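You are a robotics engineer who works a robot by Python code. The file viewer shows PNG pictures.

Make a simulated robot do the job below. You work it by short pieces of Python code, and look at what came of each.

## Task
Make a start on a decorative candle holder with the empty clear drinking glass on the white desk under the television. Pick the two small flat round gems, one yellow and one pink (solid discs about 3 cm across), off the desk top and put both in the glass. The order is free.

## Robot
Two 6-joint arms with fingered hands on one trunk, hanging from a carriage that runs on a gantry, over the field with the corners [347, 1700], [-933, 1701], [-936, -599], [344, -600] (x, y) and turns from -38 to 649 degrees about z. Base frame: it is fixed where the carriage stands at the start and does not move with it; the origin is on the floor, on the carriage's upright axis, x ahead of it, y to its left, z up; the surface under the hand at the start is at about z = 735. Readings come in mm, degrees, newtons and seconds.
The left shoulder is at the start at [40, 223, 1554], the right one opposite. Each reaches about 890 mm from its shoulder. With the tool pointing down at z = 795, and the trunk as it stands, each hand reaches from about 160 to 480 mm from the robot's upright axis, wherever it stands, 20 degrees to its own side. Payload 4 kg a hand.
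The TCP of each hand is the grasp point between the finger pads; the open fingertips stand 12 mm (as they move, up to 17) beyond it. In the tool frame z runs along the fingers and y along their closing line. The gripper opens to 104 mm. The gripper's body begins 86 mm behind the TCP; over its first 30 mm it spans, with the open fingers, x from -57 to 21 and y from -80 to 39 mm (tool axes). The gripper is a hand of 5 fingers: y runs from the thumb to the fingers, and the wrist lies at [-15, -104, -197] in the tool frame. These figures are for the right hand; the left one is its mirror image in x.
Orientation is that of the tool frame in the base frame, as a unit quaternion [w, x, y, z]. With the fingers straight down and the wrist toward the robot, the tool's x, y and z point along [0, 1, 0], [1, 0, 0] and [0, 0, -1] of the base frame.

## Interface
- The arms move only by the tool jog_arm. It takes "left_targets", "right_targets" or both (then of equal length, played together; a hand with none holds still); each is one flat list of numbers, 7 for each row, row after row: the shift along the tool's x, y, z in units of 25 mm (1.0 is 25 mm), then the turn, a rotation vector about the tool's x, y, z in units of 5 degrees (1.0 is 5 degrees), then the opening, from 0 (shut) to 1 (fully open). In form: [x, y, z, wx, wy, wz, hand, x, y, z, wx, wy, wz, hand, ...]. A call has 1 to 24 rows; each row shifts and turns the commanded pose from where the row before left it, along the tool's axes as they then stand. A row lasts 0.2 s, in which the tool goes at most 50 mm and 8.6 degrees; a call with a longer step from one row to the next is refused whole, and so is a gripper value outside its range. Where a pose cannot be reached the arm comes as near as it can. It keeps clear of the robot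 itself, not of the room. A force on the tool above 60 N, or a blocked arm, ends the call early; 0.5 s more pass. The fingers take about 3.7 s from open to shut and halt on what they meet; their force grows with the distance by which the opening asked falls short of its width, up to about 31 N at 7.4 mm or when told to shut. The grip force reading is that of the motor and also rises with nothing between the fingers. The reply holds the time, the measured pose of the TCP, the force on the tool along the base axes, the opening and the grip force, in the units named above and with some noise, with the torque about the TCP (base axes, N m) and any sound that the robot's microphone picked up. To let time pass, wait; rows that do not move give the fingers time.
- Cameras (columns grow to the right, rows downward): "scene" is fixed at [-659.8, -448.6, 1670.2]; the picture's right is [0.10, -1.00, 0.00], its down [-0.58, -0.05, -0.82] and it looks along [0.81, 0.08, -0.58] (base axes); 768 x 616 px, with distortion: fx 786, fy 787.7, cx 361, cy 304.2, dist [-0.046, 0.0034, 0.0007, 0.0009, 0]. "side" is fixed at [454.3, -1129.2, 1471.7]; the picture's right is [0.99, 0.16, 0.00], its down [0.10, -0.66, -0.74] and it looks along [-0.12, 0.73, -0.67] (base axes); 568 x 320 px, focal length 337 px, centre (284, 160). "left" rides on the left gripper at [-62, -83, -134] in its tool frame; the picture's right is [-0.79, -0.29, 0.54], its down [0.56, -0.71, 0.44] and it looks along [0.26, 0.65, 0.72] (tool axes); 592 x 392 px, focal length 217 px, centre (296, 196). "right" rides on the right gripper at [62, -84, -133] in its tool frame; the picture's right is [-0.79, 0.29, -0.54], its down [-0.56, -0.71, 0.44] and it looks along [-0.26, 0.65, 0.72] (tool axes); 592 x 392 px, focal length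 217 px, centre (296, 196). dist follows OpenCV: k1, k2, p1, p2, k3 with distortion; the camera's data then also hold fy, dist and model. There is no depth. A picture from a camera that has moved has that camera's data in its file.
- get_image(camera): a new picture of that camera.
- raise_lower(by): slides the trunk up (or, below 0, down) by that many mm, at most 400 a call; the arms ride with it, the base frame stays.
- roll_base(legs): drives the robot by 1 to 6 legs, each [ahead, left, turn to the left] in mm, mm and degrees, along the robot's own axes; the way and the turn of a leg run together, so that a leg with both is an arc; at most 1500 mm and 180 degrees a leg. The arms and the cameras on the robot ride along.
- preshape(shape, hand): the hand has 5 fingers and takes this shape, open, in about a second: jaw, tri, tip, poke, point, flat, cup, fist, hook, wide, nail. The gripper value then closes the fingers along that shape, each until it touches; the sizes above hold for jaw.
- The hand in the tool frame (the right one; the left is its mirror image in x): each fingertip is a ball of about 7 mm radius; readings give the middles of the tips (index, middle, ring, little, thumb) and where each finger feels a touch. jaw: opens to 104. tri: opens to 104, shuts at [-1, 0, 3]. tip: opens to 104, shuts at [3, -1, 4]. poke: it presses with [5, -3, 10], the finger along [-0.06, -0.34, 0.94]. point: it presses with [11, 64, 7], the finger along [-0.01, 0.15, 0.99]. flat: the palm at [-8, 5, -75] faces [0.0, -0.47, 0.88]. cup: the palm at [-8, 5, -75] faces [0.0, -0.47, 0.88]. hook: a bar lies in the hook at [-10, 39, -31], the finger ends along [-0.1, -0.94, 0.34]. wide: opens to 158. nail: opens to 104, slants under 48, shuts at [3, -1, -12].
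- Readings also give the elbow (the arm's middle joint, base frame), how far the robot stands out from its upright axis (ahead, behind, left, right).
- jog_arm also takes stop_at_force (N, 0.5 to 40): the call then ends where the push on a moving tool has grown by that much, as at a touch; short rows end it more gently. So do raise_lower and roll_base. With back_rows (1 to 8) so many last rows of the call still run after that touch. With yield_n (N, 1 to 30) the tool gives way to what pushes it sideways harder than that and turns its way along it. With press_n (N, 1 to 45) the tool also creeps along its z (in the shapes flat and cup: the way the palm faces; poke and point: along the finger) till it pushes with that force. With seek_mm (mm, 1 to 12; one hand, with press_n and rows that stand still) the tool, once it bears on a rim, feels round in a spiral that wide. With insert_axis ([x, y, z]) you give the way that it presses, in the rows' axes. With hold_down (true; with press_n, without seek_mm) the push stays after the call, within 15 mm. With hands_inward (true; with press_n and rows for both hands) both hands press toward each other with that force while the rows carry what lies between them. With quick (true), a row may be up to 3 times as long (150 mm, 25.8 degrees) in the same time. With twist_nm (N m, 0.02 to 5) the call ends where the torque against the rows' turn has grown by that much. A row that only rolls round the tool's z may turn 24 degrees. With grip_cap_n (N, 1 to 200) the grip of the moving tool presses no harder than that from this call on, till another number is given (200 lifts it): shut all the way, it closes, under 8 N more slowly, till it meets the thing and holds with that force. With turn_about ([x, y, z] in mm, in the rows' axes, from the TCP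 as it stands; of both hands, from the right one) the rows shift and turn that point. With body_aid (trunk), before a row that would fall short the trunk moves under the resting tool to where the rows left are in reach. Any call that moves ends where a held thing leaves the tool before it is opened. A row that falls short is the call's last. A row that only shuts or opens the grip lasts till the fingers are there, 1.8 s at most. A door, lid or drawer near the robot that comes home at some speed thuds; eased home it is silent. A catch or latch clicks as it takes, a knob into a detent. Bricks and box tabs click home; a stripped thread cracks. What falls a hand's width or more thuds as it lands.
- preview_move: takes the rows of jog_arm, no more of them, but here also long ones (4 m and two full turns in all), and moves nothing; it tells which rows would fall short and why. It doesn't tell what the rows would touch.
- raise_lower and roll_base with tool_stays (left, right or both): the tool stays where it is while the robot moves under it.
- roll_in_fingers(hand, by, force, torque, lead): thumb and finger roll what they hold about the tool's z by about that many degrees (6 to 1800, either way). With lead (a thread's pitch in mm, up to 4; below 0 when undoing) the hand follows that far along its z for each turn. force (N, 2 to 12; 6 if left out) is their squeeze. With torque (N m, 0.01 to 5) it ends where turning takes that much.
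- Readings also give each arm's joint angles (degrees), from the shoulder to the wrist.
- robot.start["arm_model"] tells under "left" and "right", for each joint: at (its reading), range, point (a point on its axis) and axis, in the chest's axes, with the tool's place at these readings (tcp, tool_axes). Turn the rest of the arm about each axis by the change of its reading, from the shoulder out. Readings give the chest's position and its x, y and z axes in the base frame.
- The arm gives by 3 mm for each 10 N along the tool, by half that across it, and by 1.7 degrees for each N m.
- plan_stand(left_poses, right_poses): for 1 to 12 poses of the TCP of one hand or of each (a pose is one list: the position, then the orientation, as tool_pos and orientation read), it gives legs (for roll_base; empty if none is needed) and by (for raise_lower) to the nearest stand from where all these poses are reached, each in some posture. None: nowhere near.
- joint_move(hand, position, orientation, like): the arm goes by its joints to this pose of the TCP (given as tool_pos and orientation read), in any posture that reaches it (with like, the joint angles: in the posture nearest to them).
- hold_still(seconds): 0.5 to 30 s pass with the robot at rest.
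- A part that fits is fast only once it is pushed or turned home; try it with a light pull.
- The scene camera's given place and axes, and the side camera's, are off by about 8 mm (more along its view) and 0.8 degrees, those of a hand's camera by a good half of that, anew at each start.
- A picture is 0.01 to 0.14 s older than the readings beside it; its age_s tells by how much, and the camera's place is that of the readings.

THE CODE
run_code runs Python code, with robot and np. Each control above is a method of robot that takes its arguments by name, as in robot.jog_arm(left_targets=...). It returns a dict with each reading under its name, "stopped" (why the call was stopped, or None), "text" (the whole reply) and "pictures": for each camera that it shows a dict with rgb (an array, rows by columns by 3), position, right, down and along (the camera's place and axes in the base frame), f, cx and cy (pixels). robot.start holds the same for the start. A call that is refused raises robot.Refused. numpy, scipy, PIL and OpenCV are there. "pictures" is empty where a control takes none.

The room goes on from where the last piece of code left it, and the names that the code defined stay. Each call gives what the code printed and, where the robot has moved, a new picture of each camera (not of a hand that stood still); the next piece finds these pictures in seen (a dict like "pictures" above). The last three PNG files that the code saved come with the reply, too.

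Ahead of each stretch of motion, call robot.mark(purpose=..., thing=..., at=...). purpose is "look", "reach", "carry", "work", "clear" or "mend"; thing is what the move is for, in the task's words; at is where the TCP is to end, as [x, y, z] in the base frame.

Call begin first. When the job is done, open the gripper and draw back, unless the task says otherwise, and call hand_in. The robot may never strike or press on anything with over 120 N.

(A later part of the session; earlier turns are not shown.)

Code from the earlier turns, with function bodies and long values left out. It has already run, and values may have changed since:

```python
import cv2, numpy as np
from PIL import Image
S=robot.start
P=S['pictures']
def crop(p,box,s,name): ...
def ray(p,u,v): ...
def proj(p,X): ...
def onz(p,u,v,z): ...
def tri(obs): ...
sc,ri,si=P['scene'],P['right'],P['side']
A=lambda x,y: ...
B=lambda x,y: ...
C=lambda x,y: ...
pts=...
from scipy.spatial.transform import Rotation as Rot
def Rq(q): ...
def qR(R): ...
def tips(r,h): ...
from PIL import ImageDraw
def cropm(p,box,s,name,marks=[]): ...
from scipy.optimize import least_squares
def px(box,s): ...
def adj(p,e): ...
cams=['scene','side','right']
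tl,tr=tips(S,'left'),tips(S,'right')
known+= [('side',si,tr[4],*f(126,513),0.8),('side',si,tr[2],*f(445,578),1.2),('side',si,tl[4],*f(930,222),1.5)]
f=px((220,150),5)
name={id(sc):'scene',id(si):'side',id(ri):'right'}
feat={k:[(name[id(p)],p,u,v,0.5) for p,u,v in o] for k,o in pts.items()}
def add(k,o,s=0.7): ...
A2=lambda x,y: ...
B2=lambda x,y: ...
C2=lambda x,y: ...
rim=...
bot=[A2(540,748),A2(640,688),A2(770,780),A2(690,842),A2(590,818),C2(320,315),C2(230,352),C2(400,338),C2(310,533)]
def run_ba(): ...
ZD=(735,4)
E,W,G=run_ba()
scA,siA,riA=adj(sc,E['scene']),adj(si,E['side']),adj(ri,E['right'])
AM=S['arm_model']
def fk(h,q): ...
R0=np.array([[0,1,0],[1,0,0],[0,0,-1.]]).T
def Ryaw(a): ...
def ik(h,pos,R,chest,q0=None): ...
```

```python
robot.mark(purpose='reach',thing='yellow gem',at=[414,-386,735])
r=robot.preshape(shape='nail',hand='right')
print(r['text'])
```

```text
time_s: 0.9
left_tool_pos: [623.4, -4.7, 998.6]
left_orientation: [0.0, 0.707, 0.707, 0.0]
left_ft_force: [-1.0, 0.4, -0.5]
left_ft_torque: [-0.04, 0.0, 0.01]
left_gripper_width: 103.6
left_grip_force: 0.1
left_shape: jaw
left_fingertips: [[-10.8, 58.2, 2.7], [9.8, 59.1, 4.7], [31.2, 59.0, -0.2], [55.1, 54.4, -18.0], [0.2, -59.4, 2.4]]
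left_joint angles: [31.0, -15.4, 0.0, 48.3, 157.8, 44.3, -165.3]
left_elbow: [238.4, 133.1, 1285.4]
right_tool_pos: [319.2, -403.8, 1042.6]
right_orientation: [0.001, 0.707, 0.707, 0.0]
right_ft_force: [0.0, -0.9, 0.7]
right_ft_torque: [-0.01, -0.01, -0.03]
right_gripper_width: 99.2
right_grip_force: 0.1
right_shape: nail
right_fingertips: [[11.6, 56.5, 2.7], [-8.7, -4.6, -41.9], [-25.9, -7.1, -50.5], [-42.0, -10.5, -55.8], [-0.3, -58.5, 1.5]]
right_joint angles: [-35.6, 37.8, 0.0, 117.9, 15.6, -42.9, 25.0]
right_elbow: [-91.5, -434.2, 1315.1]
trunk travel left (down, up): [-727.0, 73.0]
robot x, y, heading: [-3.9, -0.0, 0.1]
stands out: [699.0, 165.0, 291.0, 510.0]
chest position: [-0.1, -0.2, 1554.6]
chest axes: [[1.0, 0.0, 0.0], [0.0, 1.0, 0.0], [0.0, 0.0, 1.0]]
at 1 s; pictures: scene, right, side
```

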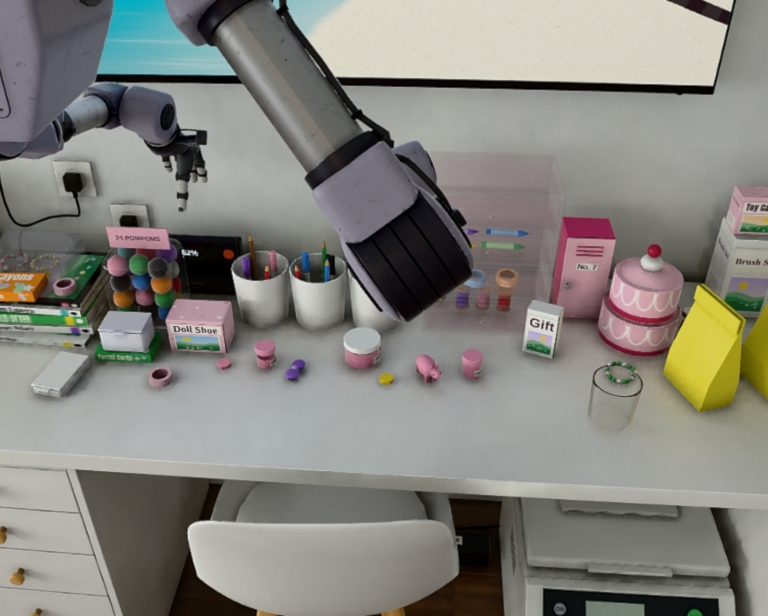

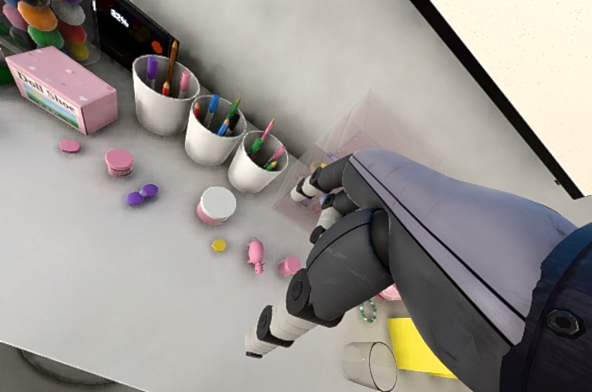

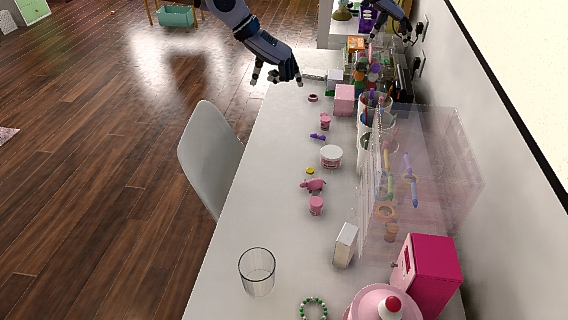

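```python
cropm(adj(seen['side'],E['side']),(235,20,325,100),10,'b.png',list(tips(r,'right')))
def Rz(a): return Rot.from_euler('z',a,degrees=True).as_matrix()
def ikb(h,pos,R,st,q0=None):
    x,y,hd,dz=st;ch=np.array([x,y,1554.6+dz]);Z=Rz(hd)
    q,e,el=ik(h,Z.T@(np.array(pos)-ch),Z.T@R,np.zeros(3),q0)
    return q,e,Z@el+ch
for st in[(0,0,15,-200),(0,0,20,-200),(0,0,15,-170),(0,0,20,-170),(40,0,15,-150),(60,30,10,-160),(80,50,0,-170)]:
    print(st)
    for n,p,y in[('y',[414,-386,730],-20),('p',[436,-82,730],-60),('p up',[420,-100,850],-60),('g',[335,-768,805],-60),('g',[335,-768,805],-40)]:
        print('  ',n,y,*ikb('right',p,Ryaw(y),st))
lf=P['left']
print('card',tri([(scA,167,230),(lf,305,327)]))
print('organizer',onz(scA,424,329,735),onz(siA,359,259,735),tri([(scA,556,155),(siA,486,181)]))
print('tape',onz(scA,160,375,750))
```

```text
(0, 0, 15, -200)
   y -20 [-26.4  24.6   0.   89.1 -10.4 -36.2  58.5] 0.0 [  25.1 -372.7 1061.1]
   p -60 [ -0.9 -20.6   0.   67.2 -62.3 -68.7  98.8] 0.0 [  89.5  -81.4 1032.1]
   p up -60 [ -4.3 -23.    0.   95.4 -55.1 -82.2  74.8] 27.6 [  68.   -73.4 1036.5]
   g -60 [-39.3  58.5   0.   56.6  25.2 -19.   89. ] 0.0 [  84.8 -511.9 1196.3]
   g -40 [-39.9  60.3   0.   54.9  56.7  -6.6  43.4] 0.0 [  90.4 -516.  1204.2]
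(0, 0, 20, -200)
   y -20 [-32.9  28.4   0.   89.3 -14.4 -34.2  71.2] 0.0 [  39.3 -397.2 1084. ]
   p -60 [ -3.  -17.8   0.   71.4 -58.3 -71.3  99.7] 0.0 [  90.5  -92.7 1025.8]
   p up -60 [ -8.  -23.    0.   99.  -58.  -82.7  78.7] 8.0 [  54.7  -74.3 1036.7]
   g -60 [-48.4  58.1   0.   53.8  19.1 -12.5 103.7] 0.0 [ 104.9 -510.  1211.1]
   g -40 [-42.6  55.    0.   37.8  -4.4  11.9 105.4] 0.0 [ 105.6 -498.8 1188.7]
(0, 0, 15, -170)
   y -20 [-23.3  22.    0.   81.2 -13.1 -31.1  58.5] 0.0 [  34.9 -355.2 1079.6]
   p -60 [  1.2 -18.8   0.   59.2 -62.6 -65.7 104.5] 0.0 [ 103.5  -88.  1059.6]
   p up -60 [ -5.6 -23.    0.   90.2 -57.5 -77.5  80.4] 17.7 [  61.   -75.3 1066.4]
   g -60 [-28.   52.8   0.   47.6  28.6 -18.5  74.6] 0.0 [  98.7 -488.1 1186.5]
   g -40 [-27.7  56.5   0.   45.9  77.3 -10.9  13. ] 0.0 [ 111.4 -498.2 1202.5]
(0, 0, 20, -170)
   y -20 [-29.1  25.3   0.   81.4 -17.5 -29.4  70.9] 0.0 [  46.7 -376.9 1098.2]
   p -60 [ -1.1 -16.2   0.   63.6 -58.5 -68.1 105.1] 0.0 [ 103.6  -97.5 1053.6]
   p up -60 [ -9.  -22.6   0.   94.  -59.4 -78.8  83.9] 0.0 [  50.   -78.2 1066.2]
   g -60 [-36.3  52.7   0.   45.7  27.5 -13.   84.3] 0.0 [ 114.4 -487.2 1198.9]
   g -40 [-34.5  58.5   0.   42.6 106.4  -8.6  -7.4] 0.0 [ 142.  -498.  1219.5]
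(40, 0, 15, -150)
   y -20 [-27.2  20.5   0.   78.6 -20.8 -25.7  65.8] 0.0 [  51.  -352.4 1104.1]
   p -60 [ -3.7 -19.8   0.   59.4 -66.  -63.  108.5] 0.0 [ 115.2  -89.8 1079.6]
   p up -60 [-11.3 -23.    0.   91.6 -56.6 -73.6  82. ] 29.5 [  70.3  -83.5 1088. ]
   g -60 [-30.4  49.9   0.   44.6  24.2 -13.   78.3] 0.0 [ 121.4 -481.6 1198.1]
   g -40 [-28.9  55.8   0.   42.5  99.9  -9.6  -9.8] 0.0 [ 145.5 -497.3 1220.7]
(60, 30, 10, -160)
   y -20 [-26.6  21.9   0.   80.9 -13.3 -25.7  55.6] 0.0 [  46.5 -329.2 1095.5]
   p -60 [ -7.8 -21.2   0.   65.  -67.8 -60.2 102.8] 0.0 [ 103.2  -62.5 1072.6]
   p up -60 [-14.  -23.    0.   96.5 -53.5 -71.1  74.4] 38.7 [  68.4  -58.4 1079.9]
   g -60 [-20.7  51.4   0.   40.8  40.5 -15.6  53.3] 0.0 [ 137.8 -455.9 1183.2]
   g -40 [ -7.   56.4   0.   21.5 113.  -23.3 -42.2] 0.7 [ 194.6 -463.8 1202. ]
(80, 50, 0, -170)
   y -20 [-19.7  18.9   0.   83.3  -1.5 -30.   32.9] 0.0 [  38.8 -284.4 1067.8]
   p -60 [ -9.1 -23.    0.   64.5 -71.8 -52.6  97.5] 17.4 [  99.9  -38.5 1067. ]
   p up -60 [-13.5 -23.    0.   99.3 -44.2 -68.2  60.3] 68.0 [  75.7  -38.5 1069.5]
   g -60 [ -0.5  49.2   0.   35.9  42.3 -22.9  30.6] 0.0 [ 148.3 -433.4 1159.4]
   g -40 [  9.8  53.2   0.   21.7  88.1 -26.9 -36.1] 4.1 [ 185.  -448.6 1186.7]
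card (array([580.2,  40.4, 939.4]), [array([-1.6, -0.7]), array([ 3.3, -1.5])])
organizer [ 573.6 -451.   735. ] [ 562.1 -669.2  735. ] (array([ 729.4, -684.9, 1044.4]), [array([-1. , -2.2]), array([-1.6,  2.2])])
tape [383.3  22.8 750. ]
at 1 s; pictures: b.png
```

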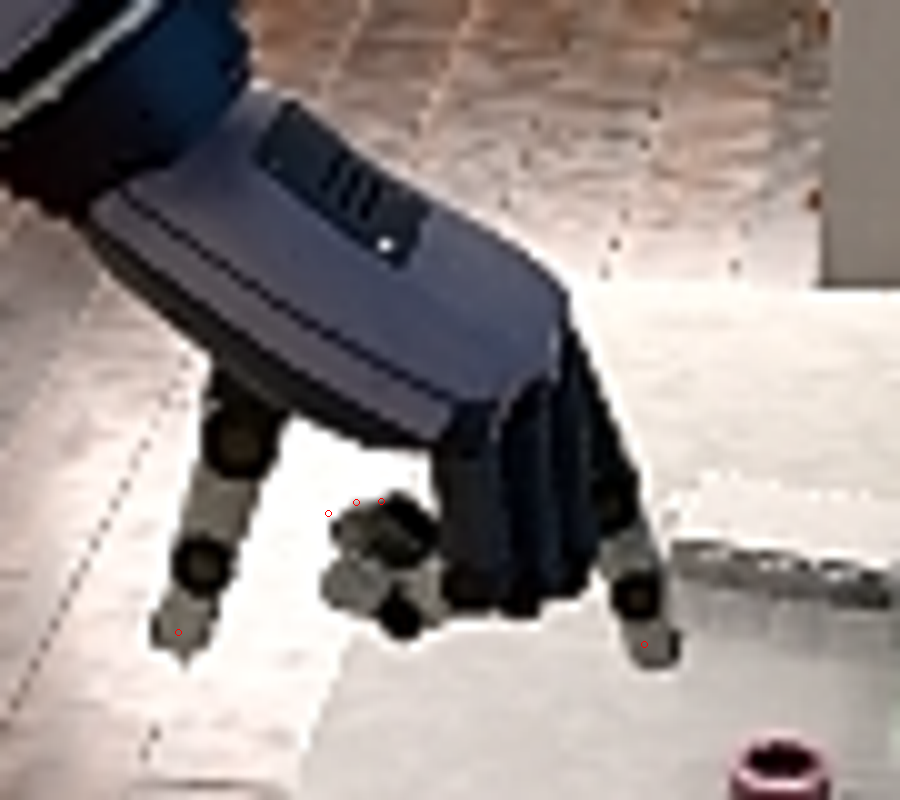

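```python
g=robot.get_image(camera='side'); print(g['text']); print(g.keys())
cropm(adj(g['pictures']['side'],E['side']),(235,20,325,100),10,'b.png',list(tips(r,'right')))
g2=robot.get_image(camera='right')
cropm(adj(g2['pictures']['right'],E['right']),(220,150,400,380),5,'c.png',tips(r,'right'))
```

```text
taken
dict_keys(['stopped', 'text', 'taken', 'pictures'])
at 1 s; pictures: b.png, c.png
```

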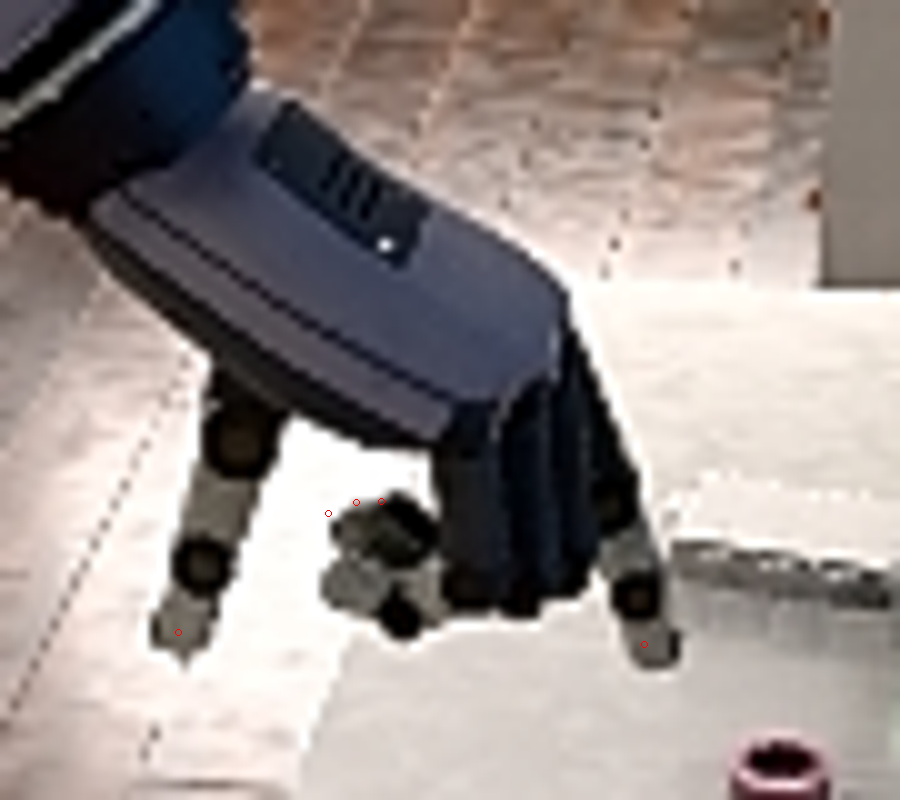

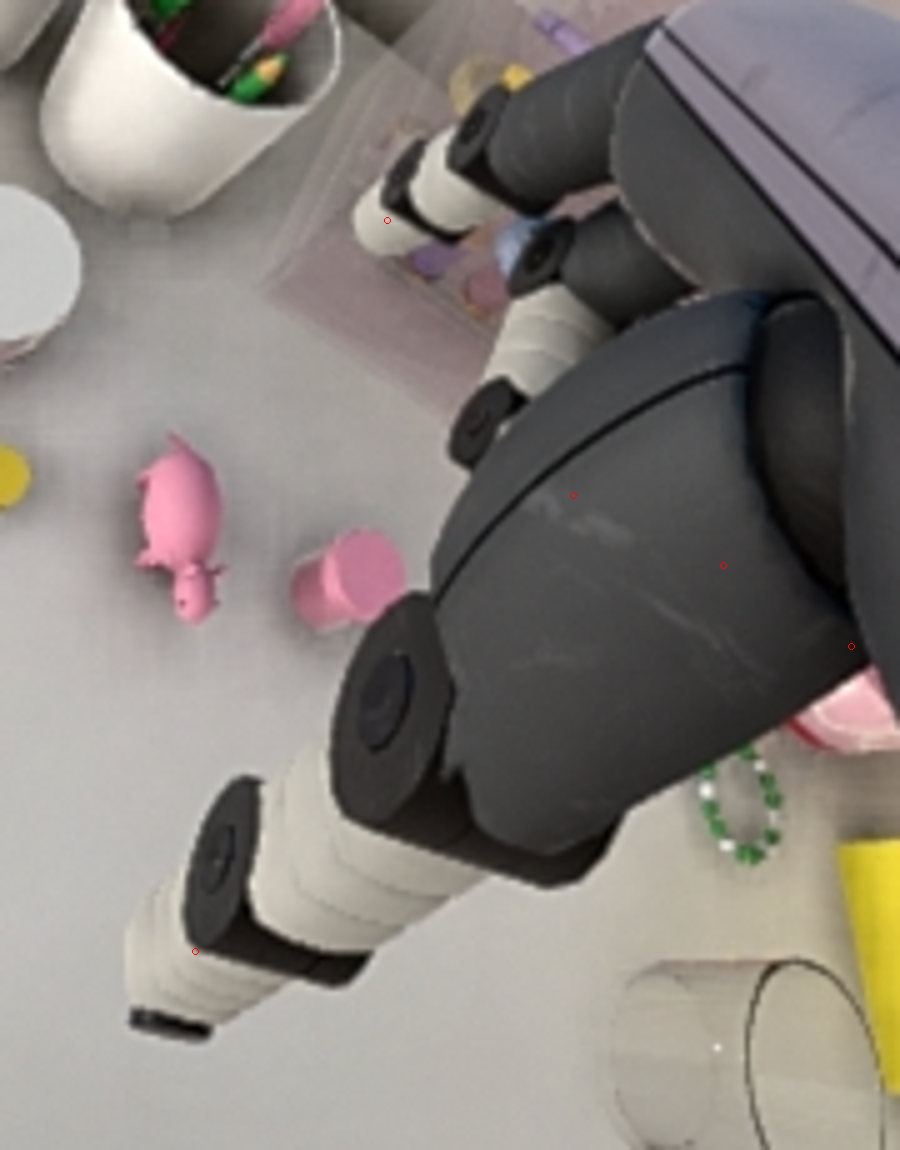

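```python
path=[('pu',[430,-88,850],-60),('p',[436,-82,730],-60),('mid',[380,-400,880],-60),('gu',[335,-768,860],-60),('g',[335,-768,805],-60),('yu',[414,-386,840],-20),('y',[414,-386,730],-20)]
out=[]
for x in(-60,-30,0):
  for y in(-40,0,40):
    for hd in(15,20,25):
      for dz in(-180,-210):
        st=(x,y,hd,dz);m=[];q=None
        for n,p,yw in(path[0],path[1],path[4]):
            q,e,el=ikb('right',p,Ryaw(yw),st)
            m.append(min((q[1]+23)*3,q[3]-20,-q[5])-e*5)
        out.append((round(min(m),1),st))
out.sort(reverse=True);print(out[:12])
for n,p,yw in path: print(n,*ikb('right',p,Ryaw(yw),out[0][1]))
```

```text
[(np.float64(17.0), (-30, 40, 20, -210)), (np.float64(15.6), (-60, 0, 20, -180)), (np.float64(15.1), (-60, -40, 25, -180)), (np.float64(15.0), (-60, 0, 25, -180)), (np.float64(14.3), (-60, 0, 25, -210)), (np.float64(12.8), (-30, 40, 25, -210)), (np.float64(11.5), (-60, 0, 20, -210)), (np.float64(11.4), (-30, 0, 25, -180)), (np.float64(11.1), (-60, -40, 25, -210)), (np.float64(9.9), (-30, 0, 25, -210)), (np.float64(8.8), (0, 40, 20, -180)), (np.float64(8.2), (0, 40, 20, -210))]
pu [ -3.4 -17.    0.   98.5 -53.1 -86.3  77.2] 0.0 [  59.2  -57.8 1014.3]
p [ -1.3 -12.2   0.   74.  -51.6 -72.7  95.3] 0.0 [  80.4  -79.4 1007.7]
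mid [-58.5  73.8   0.  121.    9.  -73.7 137.4] 2.8 [ 135.1 -489.  1268.8]
gu [-58.5  69.8   0.   54.7  40.2  -9.2  97.2] 0.0 [ 113.8 -488.6 1256.6]
g [-28.8  58.6   0.   38.9  57.1 -17.   53. ] 0.0 [ 127.8 -452.3 1172.8]
yu [-53.9  63.6   0.  107.1  -7.5 -40.4 103. ] 0.0 [  90.  -481.8 1230.2]
y [-31.   34.8   0.   85.7  -6.8 -32.   69.6] 0.0 [  38.6 -381.3 1086.8]
at 1 s; pictures: none, as the robot has not moved
```

```python
ql=np.array(AM['left']['at'])
for q1,q2,q4 in[(10,-5,95),(5,0,100),(0,0,105),(5,-10,100)]:
    q=ql.copy();q[0]=q1;q[1]=q2;q[3]=q4
    pp=[fk('left',ql+(q-ql)*t)[0]+[0,0,1554.6] for t in(.25,.5,.75,1)]
    print(q,pp,fk('left',q)[1][:,2]*100)
for n,p,yw,st in[('y0',[414,-386,1042],-45,(0,0,0,0)),('y',[414,-386,730],-45,(0,0,0,-220)),('yu',[405,-400,850],-45,(0,0,0,-220)),('m',[370,-600,870],-45,(0,0,0,-220)),('gu',[335,-768,860],-45,(0,0,0,-220)),('g',[335,-768,805],-45,(0,0,0,-220)),('pu',[430,-85,850],-60,(0,280,0,-220)),('p',[436,-82,730],-60,(0,280,0,-220))]:
    print(n,*ikb('right',p,Ryaw(yw),st))
def rows_from(p0,R0_,poses,grip):
    out=[];p=np.array(p0,float);R=R0_
    for i,(pn,Rn) in enumerate(poses):
        g=grip[i] if hasattr(grip,'__len__') else grip
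        out+=list(R.T@(np.array(pn)-p)/25)+list(np.degrees(Rot.from_matrix(R.T@Rn).as_rotvec())/5)+[g]
        p=np.array(pn,float);R=Rn
    return [float(v) for v in out]
def ease(n): 
    t=np.arange(1,n+1)/n; return 0.35*t+0.65*(3*t*t-2*t**3)
def line(p0,Ra,p1,Rb,n):
    w=Rot.from_matrix(Ra.T@Rb).as_rotvec()
    return [(np.array(p0)+(np.array(p1)-np.array(p0))*t,Ra@Rot.from_rotvec(w*t).as_matrix()) for t in ease(n)]
def pose(r,h='right'): return np.array(r[h+'_tool_pos']),Rq(r[h+'_orientation'])
qt=ql.copy();qt[[0,1,3]]=[0,0,105]
n=11
pl,Rl=pose(r,'left')
Lp=[(fk('left',ql+(qt-ql)*t)[0]+[0,0,1554.6],Rot.from_matrix(fk('left',ql+(qt-ql)*t)[1]).as_matrix()) for t in ease(n)]
Lrows=rows_from(pl,Rl,Lp,1.0)
pr,Rr=pose(r)
Rrows=rows_from(pr,Rr,line(pr,Rr,[411,-388,1030],Ryaw(-45),n),38/104)
print(robot.preview_move(left_targets=Lrows,right_targets=Rrows)['text'])
```

```text
[  10.    -5.     0.    95.   157.8   44.3 -165.3] [array([ 634.9,   41.5, 1019.8]), array([ 637.9,   86.4, 1047. ]), array([ 631.9,  127.9, 1081.1]), array([ 617.5,  163.5, 1121.6])] [ 41.   14.4 -90.1]
[   5.     0.     0.   100.   157.8   44.3 -165.3] [array([ 630.5,   58.9, 1012.7]), array([ 626.4,  118.5, 1035.9]), array([ 611.9,  170. , 1069.2]), array([ 588.6,  209.7, 1111.9])] [ 40.7  22.7 -88.5]
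[   0.     0.     0.   105.   157.8   44.3 -165.3] [array([ 624.3,   60.2, 1009.1]), array([ 612.8,  120.7, 1030.2]), array([ 590.2,  172. , 1063.4]), array([ 558.8,  209.7, 1108. ])] [ 40.7  22.7 -88.5]
[   5.   -10.     0.   100.   157.8   44.3 -165.3] [array([ 627.2,   26.9, 1019.8]), array([ 622.8,   60.1, 1047. ]), array([ 609.5,   93.5, 1080.9]), array([ 587.8,  125. , 1121.6])] [ 41.    6.4 -91. ]
y0 [ -8.5   8.5   0.  103.5 -19.5 -70.1  50.8] 0.0 [  19.8 -273.7 1213.5]
y [ -7.    6.6   0.   84.5 -24.8 -53.6  58. ] 0.0 [  28.1 -262.5  991.6]
yu [ -9.9  12.5   0.  109.5 -15.7 -74.8  50.8] 0.0 [  11.8 -297.5  998.5]
m [-28.   58.6   0.  101.1  15.4 -51.9  75.4] 0.0 [ -17.5 -516.8 1162.3]
gu [-22.3  64.6   0.   71.4  42.1 -30.5  48.4] 0.0 [  12.1 -533.9 1186.7]
g [ -8.8  53.6   0.   59.1  40.7 -30.4  32.8] 0.0 [  38.6 -500.  1128.1]
pu [ -1.5   1.1   0.  101.7 -30.8 -81.2  59.8] 0.0 [ 61.   50.5 989.9]
p [ -0.3   0.7   0.   77.3 -35.5 -61.7  73.1] 0.0 [ 68.5  52.7 990.4]
every row is in reach
left fingertips at the last pose, as now bent (base frame): [[613.0, 208.0, 1130.0], [609.0, 229.0, 1133.0], [603.0, 248.0, 1139.0], [587.0, 267.0, 1157.0], [506.0, 203.0, 1081.0]]
right fingertips at the last pose, as now bent (base frame): [[460.0, -420.0, 1027.0], [402.0, -392.0, 1072.0], [388.0, -401.0, 1080.0], [374.0, -410.0, 1086.0], [370.0, -346.0, 1028.0]]
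at 1 s; pictures: scene, side
```

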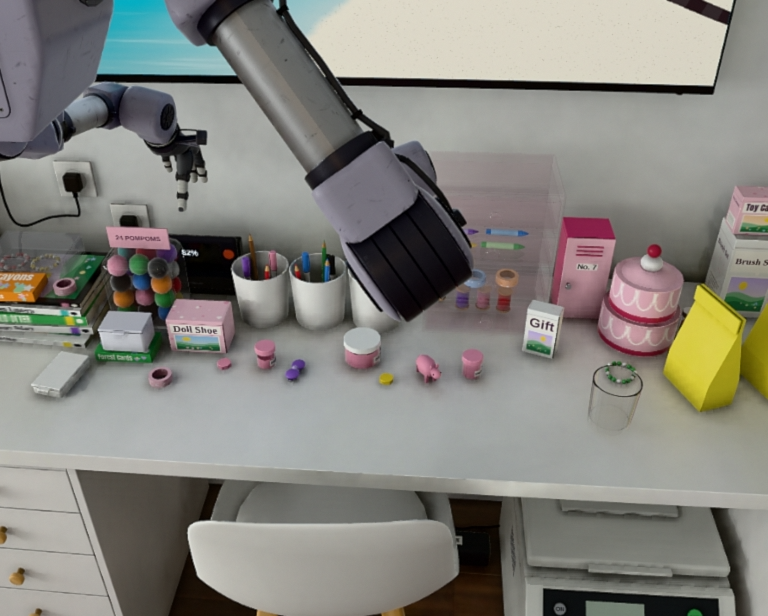

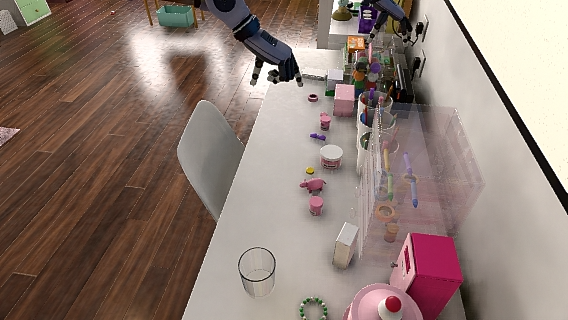

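```python
for q1,q2,q4,q6 in[(0,-5,130,44.3),(-5,-5,135,44.3),(10,-8,125,70),(15,-8,125,85)]:
    q=ql.copy();q[[0,1,3,5]]=q1,q2,q4,q6
    pp=[fk('left',ql+(q-ql)*t)[0]+[0,0,1554.6] for t in(.25,.5,.75,1)]
    print(q,pp,fk('left',q)[1][:,2]*100,fk('left',q)[2][3]+[0,0,1334])
```

```text
[   0.    -5.     0.   130.   157.8   44.3 -165.3] [array([ 648.7,   51.8, 1059.8]), array([ 646.1,  108. , 1136.9]), array([ 614.9,  156. , 1227.3]), array([ 556.3,  189.6, 1326.1])] [ 74.3  17.1 -64.7] [ 70.3 193.  991.1]
[  -5.    -5.     0.   135.   157.8   44.3 -165.3] [array([ 642.5,   53.4, 1056.3]), array([ 632.5,  111.5, 1131.7]), array([ 593. ,  160.3, 1222.7]), array([ 526.4,  193.3, 1324.6])] [ 74.2  17.7 -64.7] [ 40.3 193.  989.8]
[  10.    -8.     0.   125.   157.8   70.  -165.3] [array([ 645.1,   45.2, 1063.7]), array([ 642.8,   94.7, 1136.2]), array([ 616.3,  139.4, 1212.6]), array([ 567.3,  175.8, 1288.8])] [ 47.2   8.7 -87.7] [ 129.   175.1 1003.6]
[  15.    -8.     0.   125.   157.8   85.  -165.3] [array([ 643.8,   47.5, 1068.9]), array([ 638.5,   96.9, 1144. ]), array([ 607.9,  139.6, 1219. ]), array([ 554.6,  172.5, 1288.7])] [ 32.    4.  -94.6] [ 157.4  175.1 1012.6]
at 1 s; pictures: none, as the robot has not moved
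```

```python
o1,d1=ray(siA,447,0);_,d2=ray(siA,567,186);nrm=np.cross(d1,d2);o,d=ray(scA,713,92);print('TV corner',o+d*((o1-o)@nrm)/(d@nrm))
qt=ql.copy();qt[[0,1,3,5]]=[3,-8,128,75]
pt,Rt,_=fk('left',qt);pt=pt+[0,0,1554.6];Rt=Rot.from_matrix(Rt).as_matrix();print(pt)
Lp=line(pl,Rl,pt,Rt,n);q=ql
for p_,R_ in Lp:
    q,e,_=ik('left',p_,R_,np.array([0,0,1554.6]),q);print(p_,q,e)
Lrows=rows_from(pl,Rl,Lp,1.0)
print(robot.preview_move(left_targets=Lrows,right_targets=Rrows)['text'])
```

```text
TV corner [ 752.5 -956.8 1161.4]
[ 517.4  178.3 1234.6]
[ 618.4    3.9 1009.7] [  27.8  -15.4    0.    55.3  158.    46.9 -166.6] 0.0
[ 610.6   17.3 1027. ] [  23.3  -15.5    0.    65.   158.2   50.3 -168. ] 0.0
[ 600.7   34.5 1049.1] [  18.8  -15.5    0.    75.2  158.2   53.8 -169.1] 0.0
[ 589.2   54.3 1074.7] [  14.7  -15.5    0.    85.1  158.    57.1 -169.8] 0.0
[ 576.8   75.8 1102.4] [  11.1  -15.1    0.    94.4  157.8   60.1 -170.1] 0.0
[ 564.    97.8 1130.8] [   8.2  -14.5    0.   102.9  157.7   63.  -170. ] 0.0
[ 551.6  119.3 1158.4] [   6.   -13.6    0.   110.4  157.6   65.9 -169.4] 0.0
[ 540.1  139.1 1184. ] [   4.5  -12.3    0.   116.8  157.6   68.6 -168.5] 0.0
[ 530.1  156.3 1206.2] [   3.6  -10.7    0.   121.9  157.6   71.2 -167.4] 0.0
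[ 522.4  169.7 1223.5] [   3.1   -9.2    0.   125.7  157.7   73.5 -166.2] 0.0
[ 517.4  178.3 1234.6] [   3.    -8.     0.   128.   157.8   75.  -165.3] 0.0
left hand would fall short: row 1, 2, 3, 4, 5, 6, 7, 8, 9, 10, 11 (row 1: the arm would meet the robot's body; short by 7.0 mm and 1.0 degrees; another posture of the arm reaches the last pose; with body_aid the robot looks for a place from which the rows are in reach)
left fingertips at the last pose, as now bent (base frame): [[572.0, 191.0, 1252.0], [565.0, 211.0, 1250.0], [556.0, 230.0, 1253.0], [537.0, 249.0, 1267.0], [466.0, 157.0, 1213.0]]
right fingertips at the last pose, as now bent (base frame): [[460.0, -420.0, 1027.0], [402.0, -392.0, 1072.0], [388.0, -401.0, 1080.0], [374.0, -410.0, 1086.0], [370.0, -346.0, 1028.0]]
at 1 s; pictures: scene, side
```

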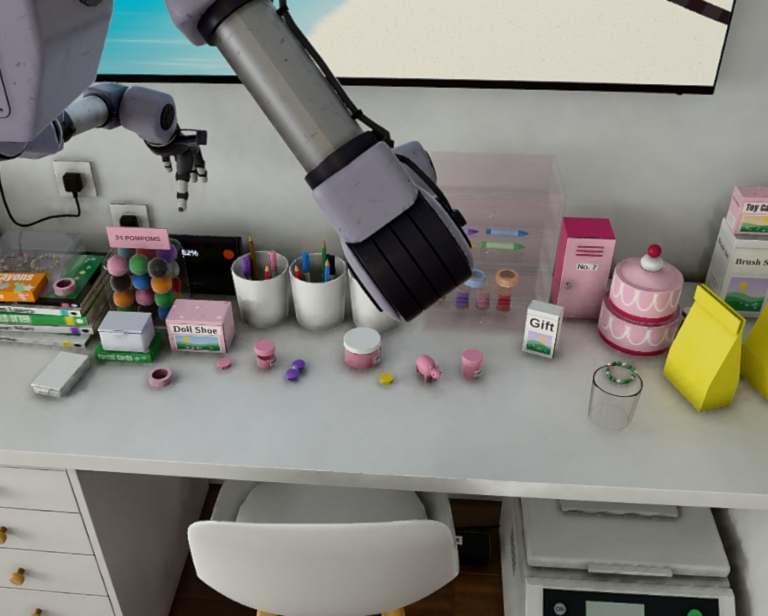

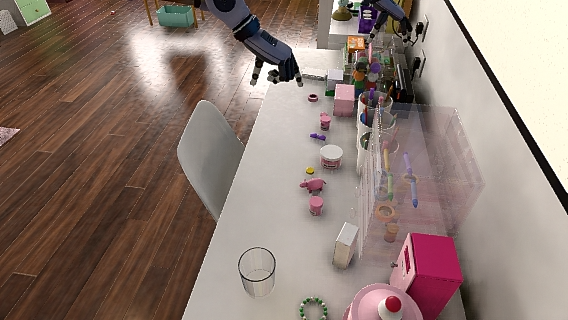

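```python
qt=ql.copy();qt[[0,1,3,5]]=[3,6,128,75]
pt,Rt,_=fk('left',qt);pt=pt+[0,0,1554.6];Rt=Rot.from_matrix(Rt).as_matrix();print(pt)
Lp=[];
for t in ease(n):
    q=ql+(qt-ql)*t; p_,R_,_=fk('left',q); Lp.append((p_+[0,0,1554.6],Rot.from_matrix(R_).as_matrix()))
    print(Lp[-1][0],(Lp[-1][0]+np.array(r['left_fingertips'])@R_.T)[:,0].max())
Lrows=rows_from(pl,Rl,Lp,1.0)
print(np.linalg.norm(np.reshape(Lrows,(-1,7))[:,:3],axis=1)*25)
print(robot.preview_move(left_targets=Lrows,right_targets=Rrows)['text'])
print('plug',tri([(scA,72,182),(siA,419,28)]),'socket',tri([(scA,91,162),(siA,428,22)]))
```

```text
[ 517.4  263.  1234. ]
[ 626.8   14.  1005.7] 685.6550381041643
[ 631.1   42.1 1016.8] 689.962118622771
[ 633.    77.1 1033. ] 692.1017352664322
[ 630.3  115.5 1054.5] 689.4576810578759
[ 621.9  153.4 1080.8] 680.8237218004449
[ 607.9  187.6 1110.6] 666.2680292154292
[ 589.3  215.6 1142. ] 647.0408116327759
[ 568.3  236.4 1172.3] 625.2840406813829
[ 547.5  250.4 1199.2] 603.6843971707697
[ 529.6  258.8 1220.4] 585.1589506865032
[ 517.4  263.  1234. ] 572.5846473692316
[20.3 30.5 38.6 44.1 46.9 47.5 45.9 42.4 36.8 29.  18.7]
every row is in reach
left fingertips at the last pose, as now bent (base frame): [[572.0, 272.0, 1254.0], [565.0, 291.0, 1257.0], [555.0, 309.0, 1264.0], [536.0, 324.0, 1282.0], [466.0, 247.0, 1208.0]]
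right fingertips at the last pose, as now bent (base frame): [[460.0, -420.0, 1027.0], [402.0, -392.0, 1072.0], [388.0, -401.0, 1080.0], [374.0, -410.0, 1086.0], [370.0, -346.0, 1028.0]]
plug (array([787.6, 310.6, 927.8]), [array([0.1, 0.3]), array([ 0.1, -0.2])]) socket (array([804.4, 266.1, 968.3]), [array([-0. , -0.1]), array([-0. ,  0.1])])
at 1 s; pictures: scene, side
```

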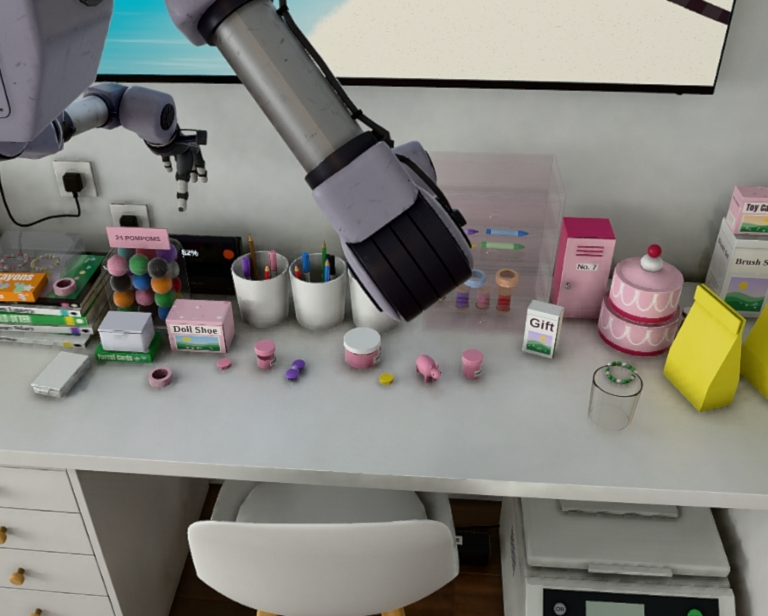

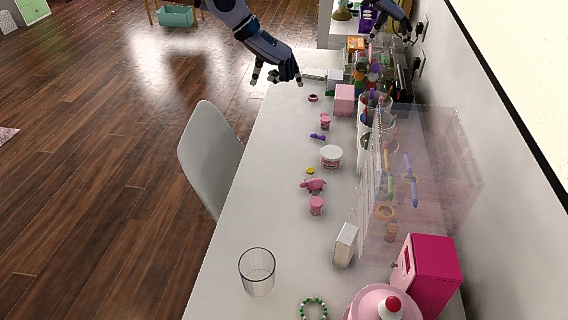

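```python
def show(r,h='right'):
    print('stopped',r['stopped'])
    for k,v in r.items():
        if k not in('text','pictures','stopped') and not k.startswith('left' if h=='right' else 'right'): print(' ',k,v)
robot.mark(purpose='reach',thing='yellow gem',at=[414,-386,735])
r1=robot.jog_arm(left_targets=Lrows,right_targets=Rrows)
print(r1['stopped'],r1['left_tool_pos'],r1['right_tool_pos'],list(r1['pictures']))
if r1['stopped'] is None and r1['left_tool_pos'][2]>1210:
    r=robot.raise_lower(by=-220)
    print(r['text'])
```

```text
None [517.4, 262.8, 1233.1] [411.9, -386.7, 1031.2] []
time_s: 6.8
left_tool_pos: [517.8, 262.9, 1015.3]
left_orientation: [0.052, 0.55, 0.802, 0.225]
left_ft_force: [-0.2, -0.2, 0.7]
left_ft_torque: [0.01, 0.01, -0.01]
left_gripper_width: 103.6
left_grip_force: 0.1
left_shape: jaw
left_fingertips: [[-10.8, 58.2, 2.7], [9.8, 59.1, 4.7], [31.2, 59.0, -0.2], [55.1, 54.4, -18.0], [0.2, -59.4, 2.4]]
left_joint angles: [2.9, 6.1, 0.0, 128.2, 158.0, 74.9, -165.3]
left_elbow: [87.1, 259.2, 996.6]
right_tool_pos: [412.0, -388.6, 810.5]
right_orientation: [-0.002, 0.924, 0.383, 0.001]
right_ft_force: [0.4, 0.4, 0.0]
right_ft_torque: [0.03, -0.04, 0.02]
right_gripper_width: 36.9
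right_grip_force: 0.1
right_shape: nail
right_fingertips: [[7.7, 24.8, -10.9], [-10.0, -3.6, -46.5], [-25.8, -6.9, -54.4], [-42.3, -9.3, -60.8], [0.2, -27.5, -12.7]]
right_joint angles: [-9.0, 8.7, 0.0, 102.0, -19.3, -68.2, 51.5]
right_elbow: [18.1, -275.8, 997.1]
trunk travel left (down, up): [-507.0, 293.0]
robot x, y, heading: [-3.9, -0.0, 0.1]
stands out: [584.0, 94.0, 333.0, 448.0]
chest position: [0.5, -0.2, 1334.3]
chest axes: [[1.0, 0.0, 0.0], [0.0, 1.0, 0.0], [0.0, 0.0, 1.0]]
at 7 s; pictures: scene, right, left, side
```

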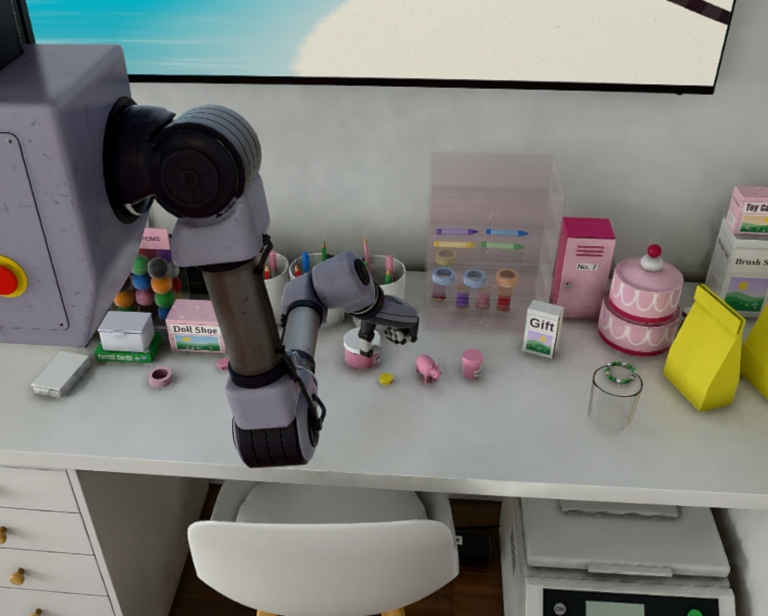

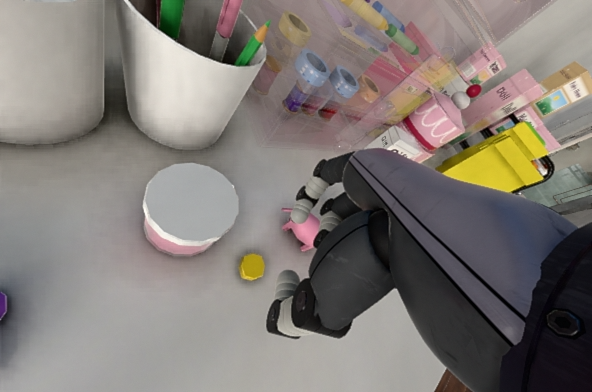

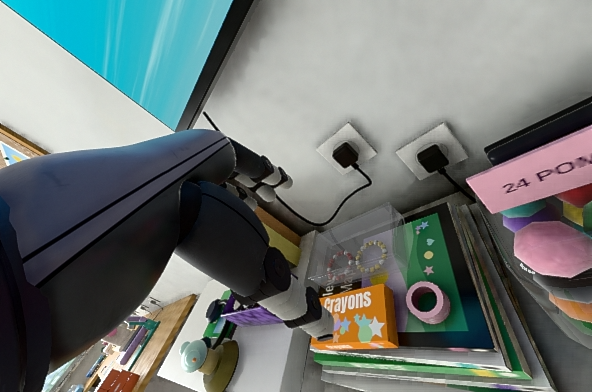

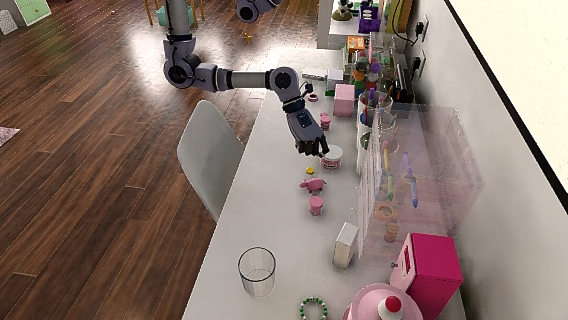

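```python
V1=dict(seen);rV1=r
h=adj(seen['right'],E['right'])
cropm(h,(130,140,370,350),5,'a.png',list(tips(r,'right')[[0,4]])+[W['yellow'],W['jarlid']])
cropm(adj(seen['side'],E['side']),(275,110,355,200),10,'b.png',list(tips(r,'right'))+[W['yellow']])
cropm(adj(seen['scene'],E['scene']),(335,290,445,395),9,'c.png',list(tips(r,'right'))+[W['yellow']])
```

```text
at 7 s; pictures: a.png, b.png, c.png
```

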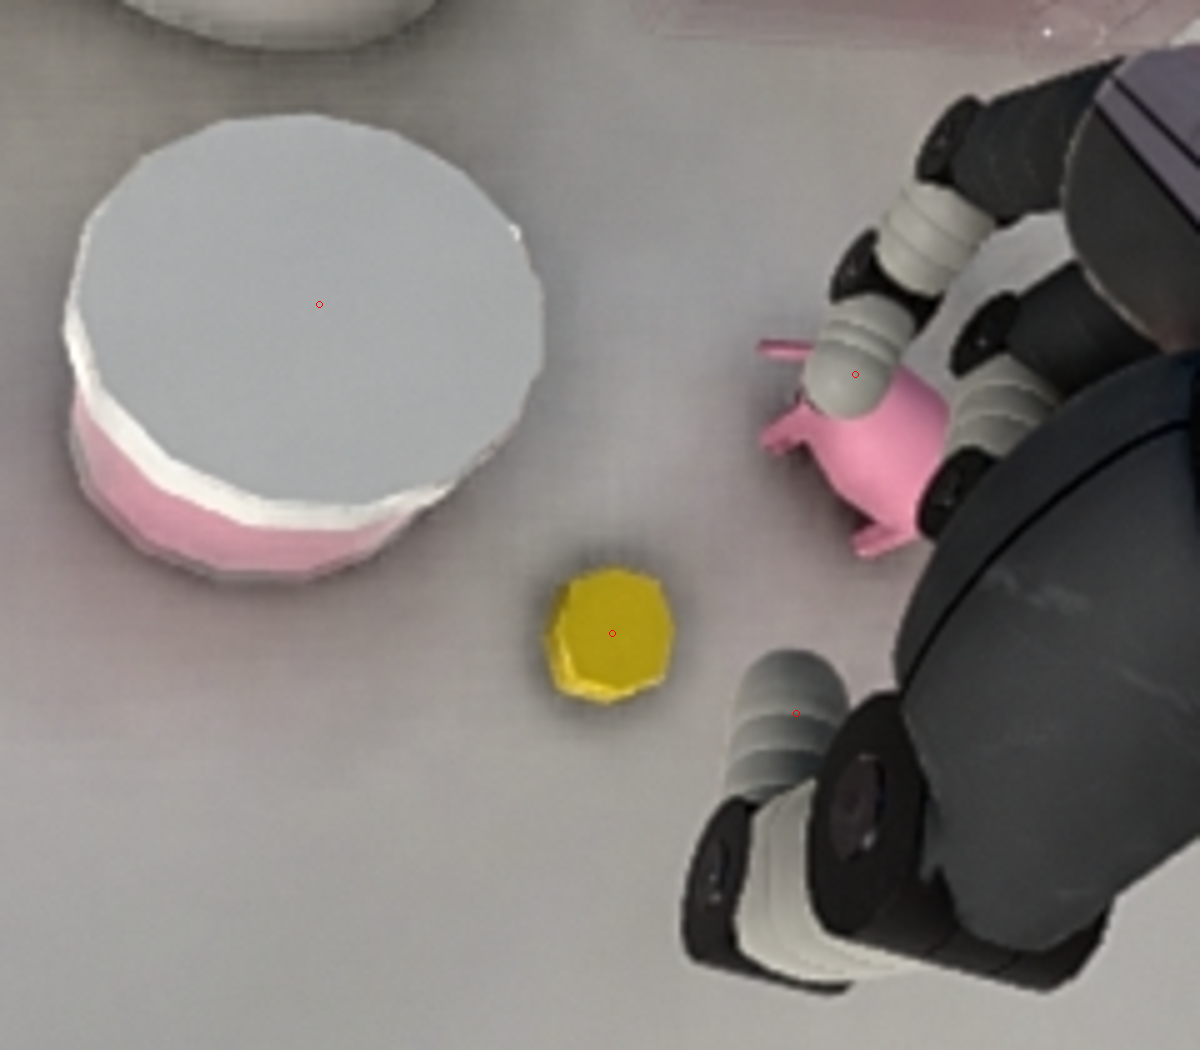

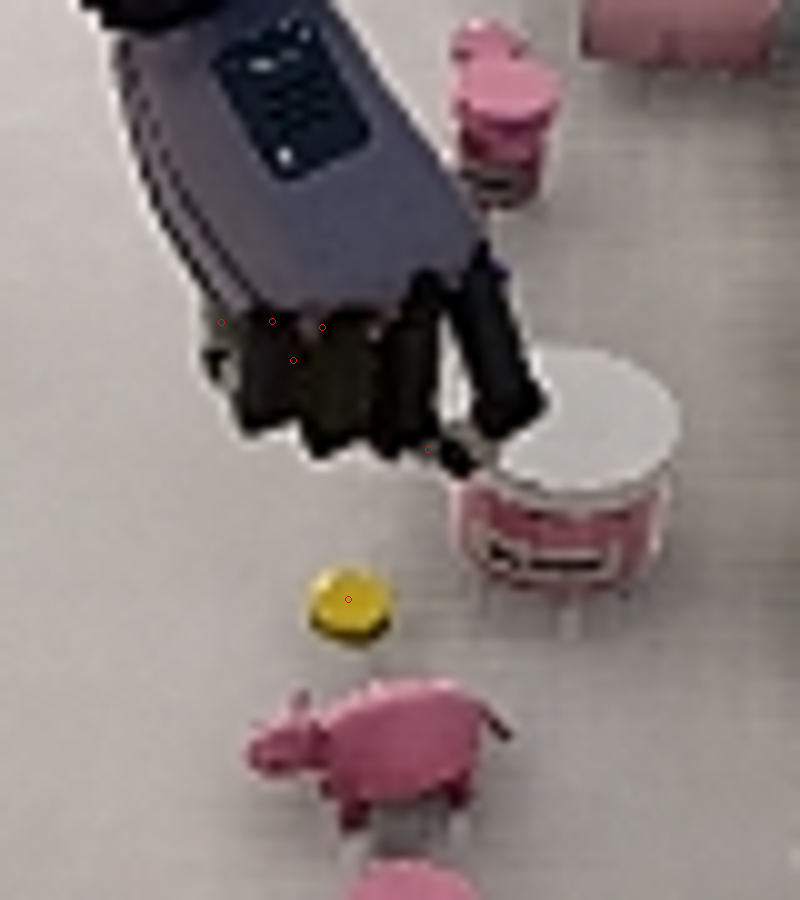

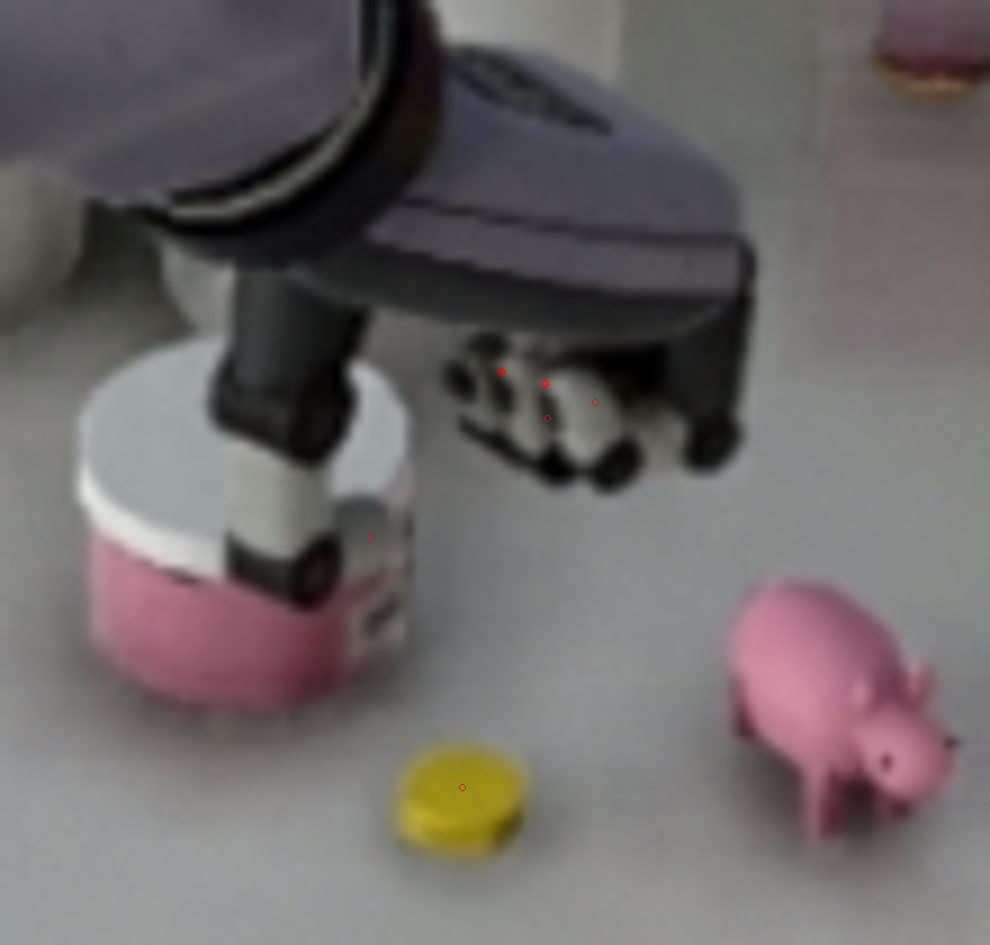

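```python
fa=px((130,140),5);fb=px((275,110),10);fc=px((335,290),9)
t1=tips(r,'right');hr=V1['right']
known+=[('right',hr,t1[0],*fa(848,374),0.7),('right',hr,t1[4],*fa(790,707),0.8),('scene',sc,t1[4],*fc(362,533),1.0)]
feat['yellow'].append(('right',hr,*fa(617,627),0.5)); feat['jarlid'].append(('right',hr,*fa(314,303),1.0))
E,W,G=run_ba()
scA,siA,riA=adj(sc,E['scene']),adj(si,E['side']),adj(ri,E['right']);h=adj(hr,E['right'])
p,R=pose(r)
for nme,o in[('idx PIP',[(h,*fa(965,150)),(siA,*fb(510,405))]),('idx DIP',[(h,*fa(880,280)),(siA,*fb(455,455))]),('mid PIP',[(h,*fa(1000,345)),(siA,*fb(405,425))]),('thumb IP',[(h,*fa(780,890)),(scA,*fc(283,570))]),('thumb MCP',[(h,*fa(950,830)),(scA,*fc(285,410))]),('little PIP',[(siA,*fb(262,408)),(scA,*fc(705,435))])]:
    X,e=tri(o);print(nme,R.T@(X-p),e)
zt=W['yellow'][2]
oc=np.array([onz(h,*fa(*a),zt) for a in[(572,585),(615,568),(658,578),(675,625),(665,672),(620,690),(578,675),(560,628)]]);print(oc.mean(0),np.linalg.norm(oc-oc.mean(0),axis=1),np.degrees(np.arctan2(*(oc-oc.mean(0))[:,1::-1].T)))
for a,z in[((770,445),735),((865,550),735),((762,348),750),((830,480),757)]: print('pig',R.T@(onz(h,*fa(*a),z)-W['yellow']))
```

```text
cost 15.068504706840383 146
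{'scene': array([ 0.2,  5.2, -7.7,  0.1, -0.1,  0.9]), 'side': array([-1.3,  2.4,  0.9, -0.6, -0. ,  0.6]), 'right': array([ 5. , -7.1,  1.6,  0.1,  0.2, -0.1])}
glass [ 334.9 -769.9  827.    39.2  745.6   32.3]
{'yellow': array([ 414.3, -387.2,  743.6]), 'pink': array([436.3, -82.6, 742.5]), 'jarlid': array([ 474. , -337.1,  781.7]), 'smalljar': array([ 446.1, -161.2,  779.1]), 'bow': array([ 427.4, -217.6,  745.3]), 'boxcorner': array([473.2, -77.2, 735.4]), 'bracelet': array([ 462. , -813.3,  739.1]), 'bagcorner': array([ 470.7, -891.8,  735.1]), 'giftcorner': array([ 498.9, -693.2,  735.7]), 'gifttop': array([ 497.2, -692.6,  834.1]), 'jar2': array([ 444.4, -540.2,  778.3])}
idx PIP [ 14.9  49.3 -40.2] [array([0.2, 0.4]), array([ 0.1, -0. ])]
idx DIP [  9.2  37.9 -16.6] [array([1.1, 2.6]), array([ 0.8, -0.1])]
mid PIP [ -6.1  30.  -30.2] [array([0.3, 0.6]), array([0.2, 0. ])]
thumb IP [ -2.4 -49.1 -18.2] [array([-1.3,  1.4]), array([ 0.5, -0.3])]
thumb MCP [  1.1 -46.  -52.5] [array([-0.6,  0.8]), array([ 0.2, -0.2])]
little PIP [-47.5  14.6 -45.9] [array([-0.3,  0.5]), array([-0.5, -0.8])]
[ 414.3 -387.8  743.6] [12.5 11.5 13.1 12.2 12.9 11.8 12.2 12. ] [  33.1  -14.5  -59.4 -105.6 -149.5  162.7  119.1   73.8]
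pig [-18.6  60.3   8.4]
pig [-51.7  49.9   8.3]
pig [-2.  71.9 -6.6]
pig [-26.7  47.  -13.6]
at 7 s; pictures: none, as the robot has not moved
```

```python
gy=np.array([414.3,-387.5,0]);Ry=Ryaw(-45)
tg=gy-Ry@np.array([3.8,-1.3,0]);tg[2]=737
robot.mark(purpose='reach',thing='yellow gem',at=[float(tg[0]),float(tg[1]),731])
p,R=pose(r);OP=38/104
r=robot.jog_arm(right_targets=rows_from(p,R,line(p,R,tg,Ry,6),OP));show(r)
if r['stopped'] is None and np.linalg.norm(r['right_ft_force'])<4:
    r=robot.jog_arm(right_targets=[0,0,0,0,0,0,OP]*4,press_n=3);show(r)
```

```text
stopped None
  time_s 8.4
  right_tool_pos [410.9, -390.6, 737.4]
  right_orientation [0.0, 0.923, 0.384, -0.002]
  right_ft_force [-0.3, 0.6, 0.1]
  right_ft_torque [-0.01, 0.0, 0.01]
  right_gripper_width 36.9
  right_grip_force 0.1
  right_shape nail
  right_fingertips [[7.7, 24.8, -10.9], [-10.0, -3.6, -46.5], [-25.8, -6.9, -54.4], [-42.3, -9.3, -60.8], [0.2, -27.5, -12.7]]
  right_joint angles [-7.6, 7.4, 0.0, 86.4, -23.8, -54.9, 57.1]
  right_elbow [23.9, -266.8, 987.7]
  right joints allow a turn about the tool's z of [130.0, -200.0]
  trunk travel left (down, up) [-507.0, 293.0]
  robot x, y, heading [-3.9, -0.0, 0.1]
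  stands out [584.0, 94.0, 333.0, 451.0]
  chest position [0.5, -0.2, 1334.3]
  chest axes [[1.0, 0.0, 0.0], [0.0, 1.0, 0.0], [0.0, 0.0, 1.0]]
stopped None
  time_s 9.5
  right_tool_pos [411.6, -390.7, 732.6]
  right_orientation [0.0, 0.923, 0.384, -0.002]
  right_ft_force [0.4, 0.7, -0.5]
  right_mean force [0.46, 0.09, -0.03]
  right_ft_torque [0.01, 0.0, -0.01]
  right_gripper_width 36.9
  right_grip_force 0.1
  right_shape nail
  right_fingertips [[7.7, 24.8, -10.9], [-10.0, -3.6, -46.5], [-25.8, -6.9, -54.4], [-42.3, -9.3, -60.8], [0.2, -27.5, -12.7]]
  right_joint angles [-7.5, 7.3, 0.0, 85.2, -24.2, -54.0, 57.6]
  right_elbow [26.6, -271.0, 991.6]
  right joints allow a turn about the tool's z of [130.0, -200.0]
  trunk travel left (down, up) [-507.0, 293.0]
  robot x, y, heading [-3.9, -0.0, 0.1]
  stands out [584.0, 94.0, 333.0, 451.0]
  chest position [0.5, -0.2, 1334.3]
  chest axes [[1.0, 0.0, 0.0], [0.0, 1.0, 0.0], [0.0, 0.0, 1.0]]
at 10 s; pictures: scene, right, side
```

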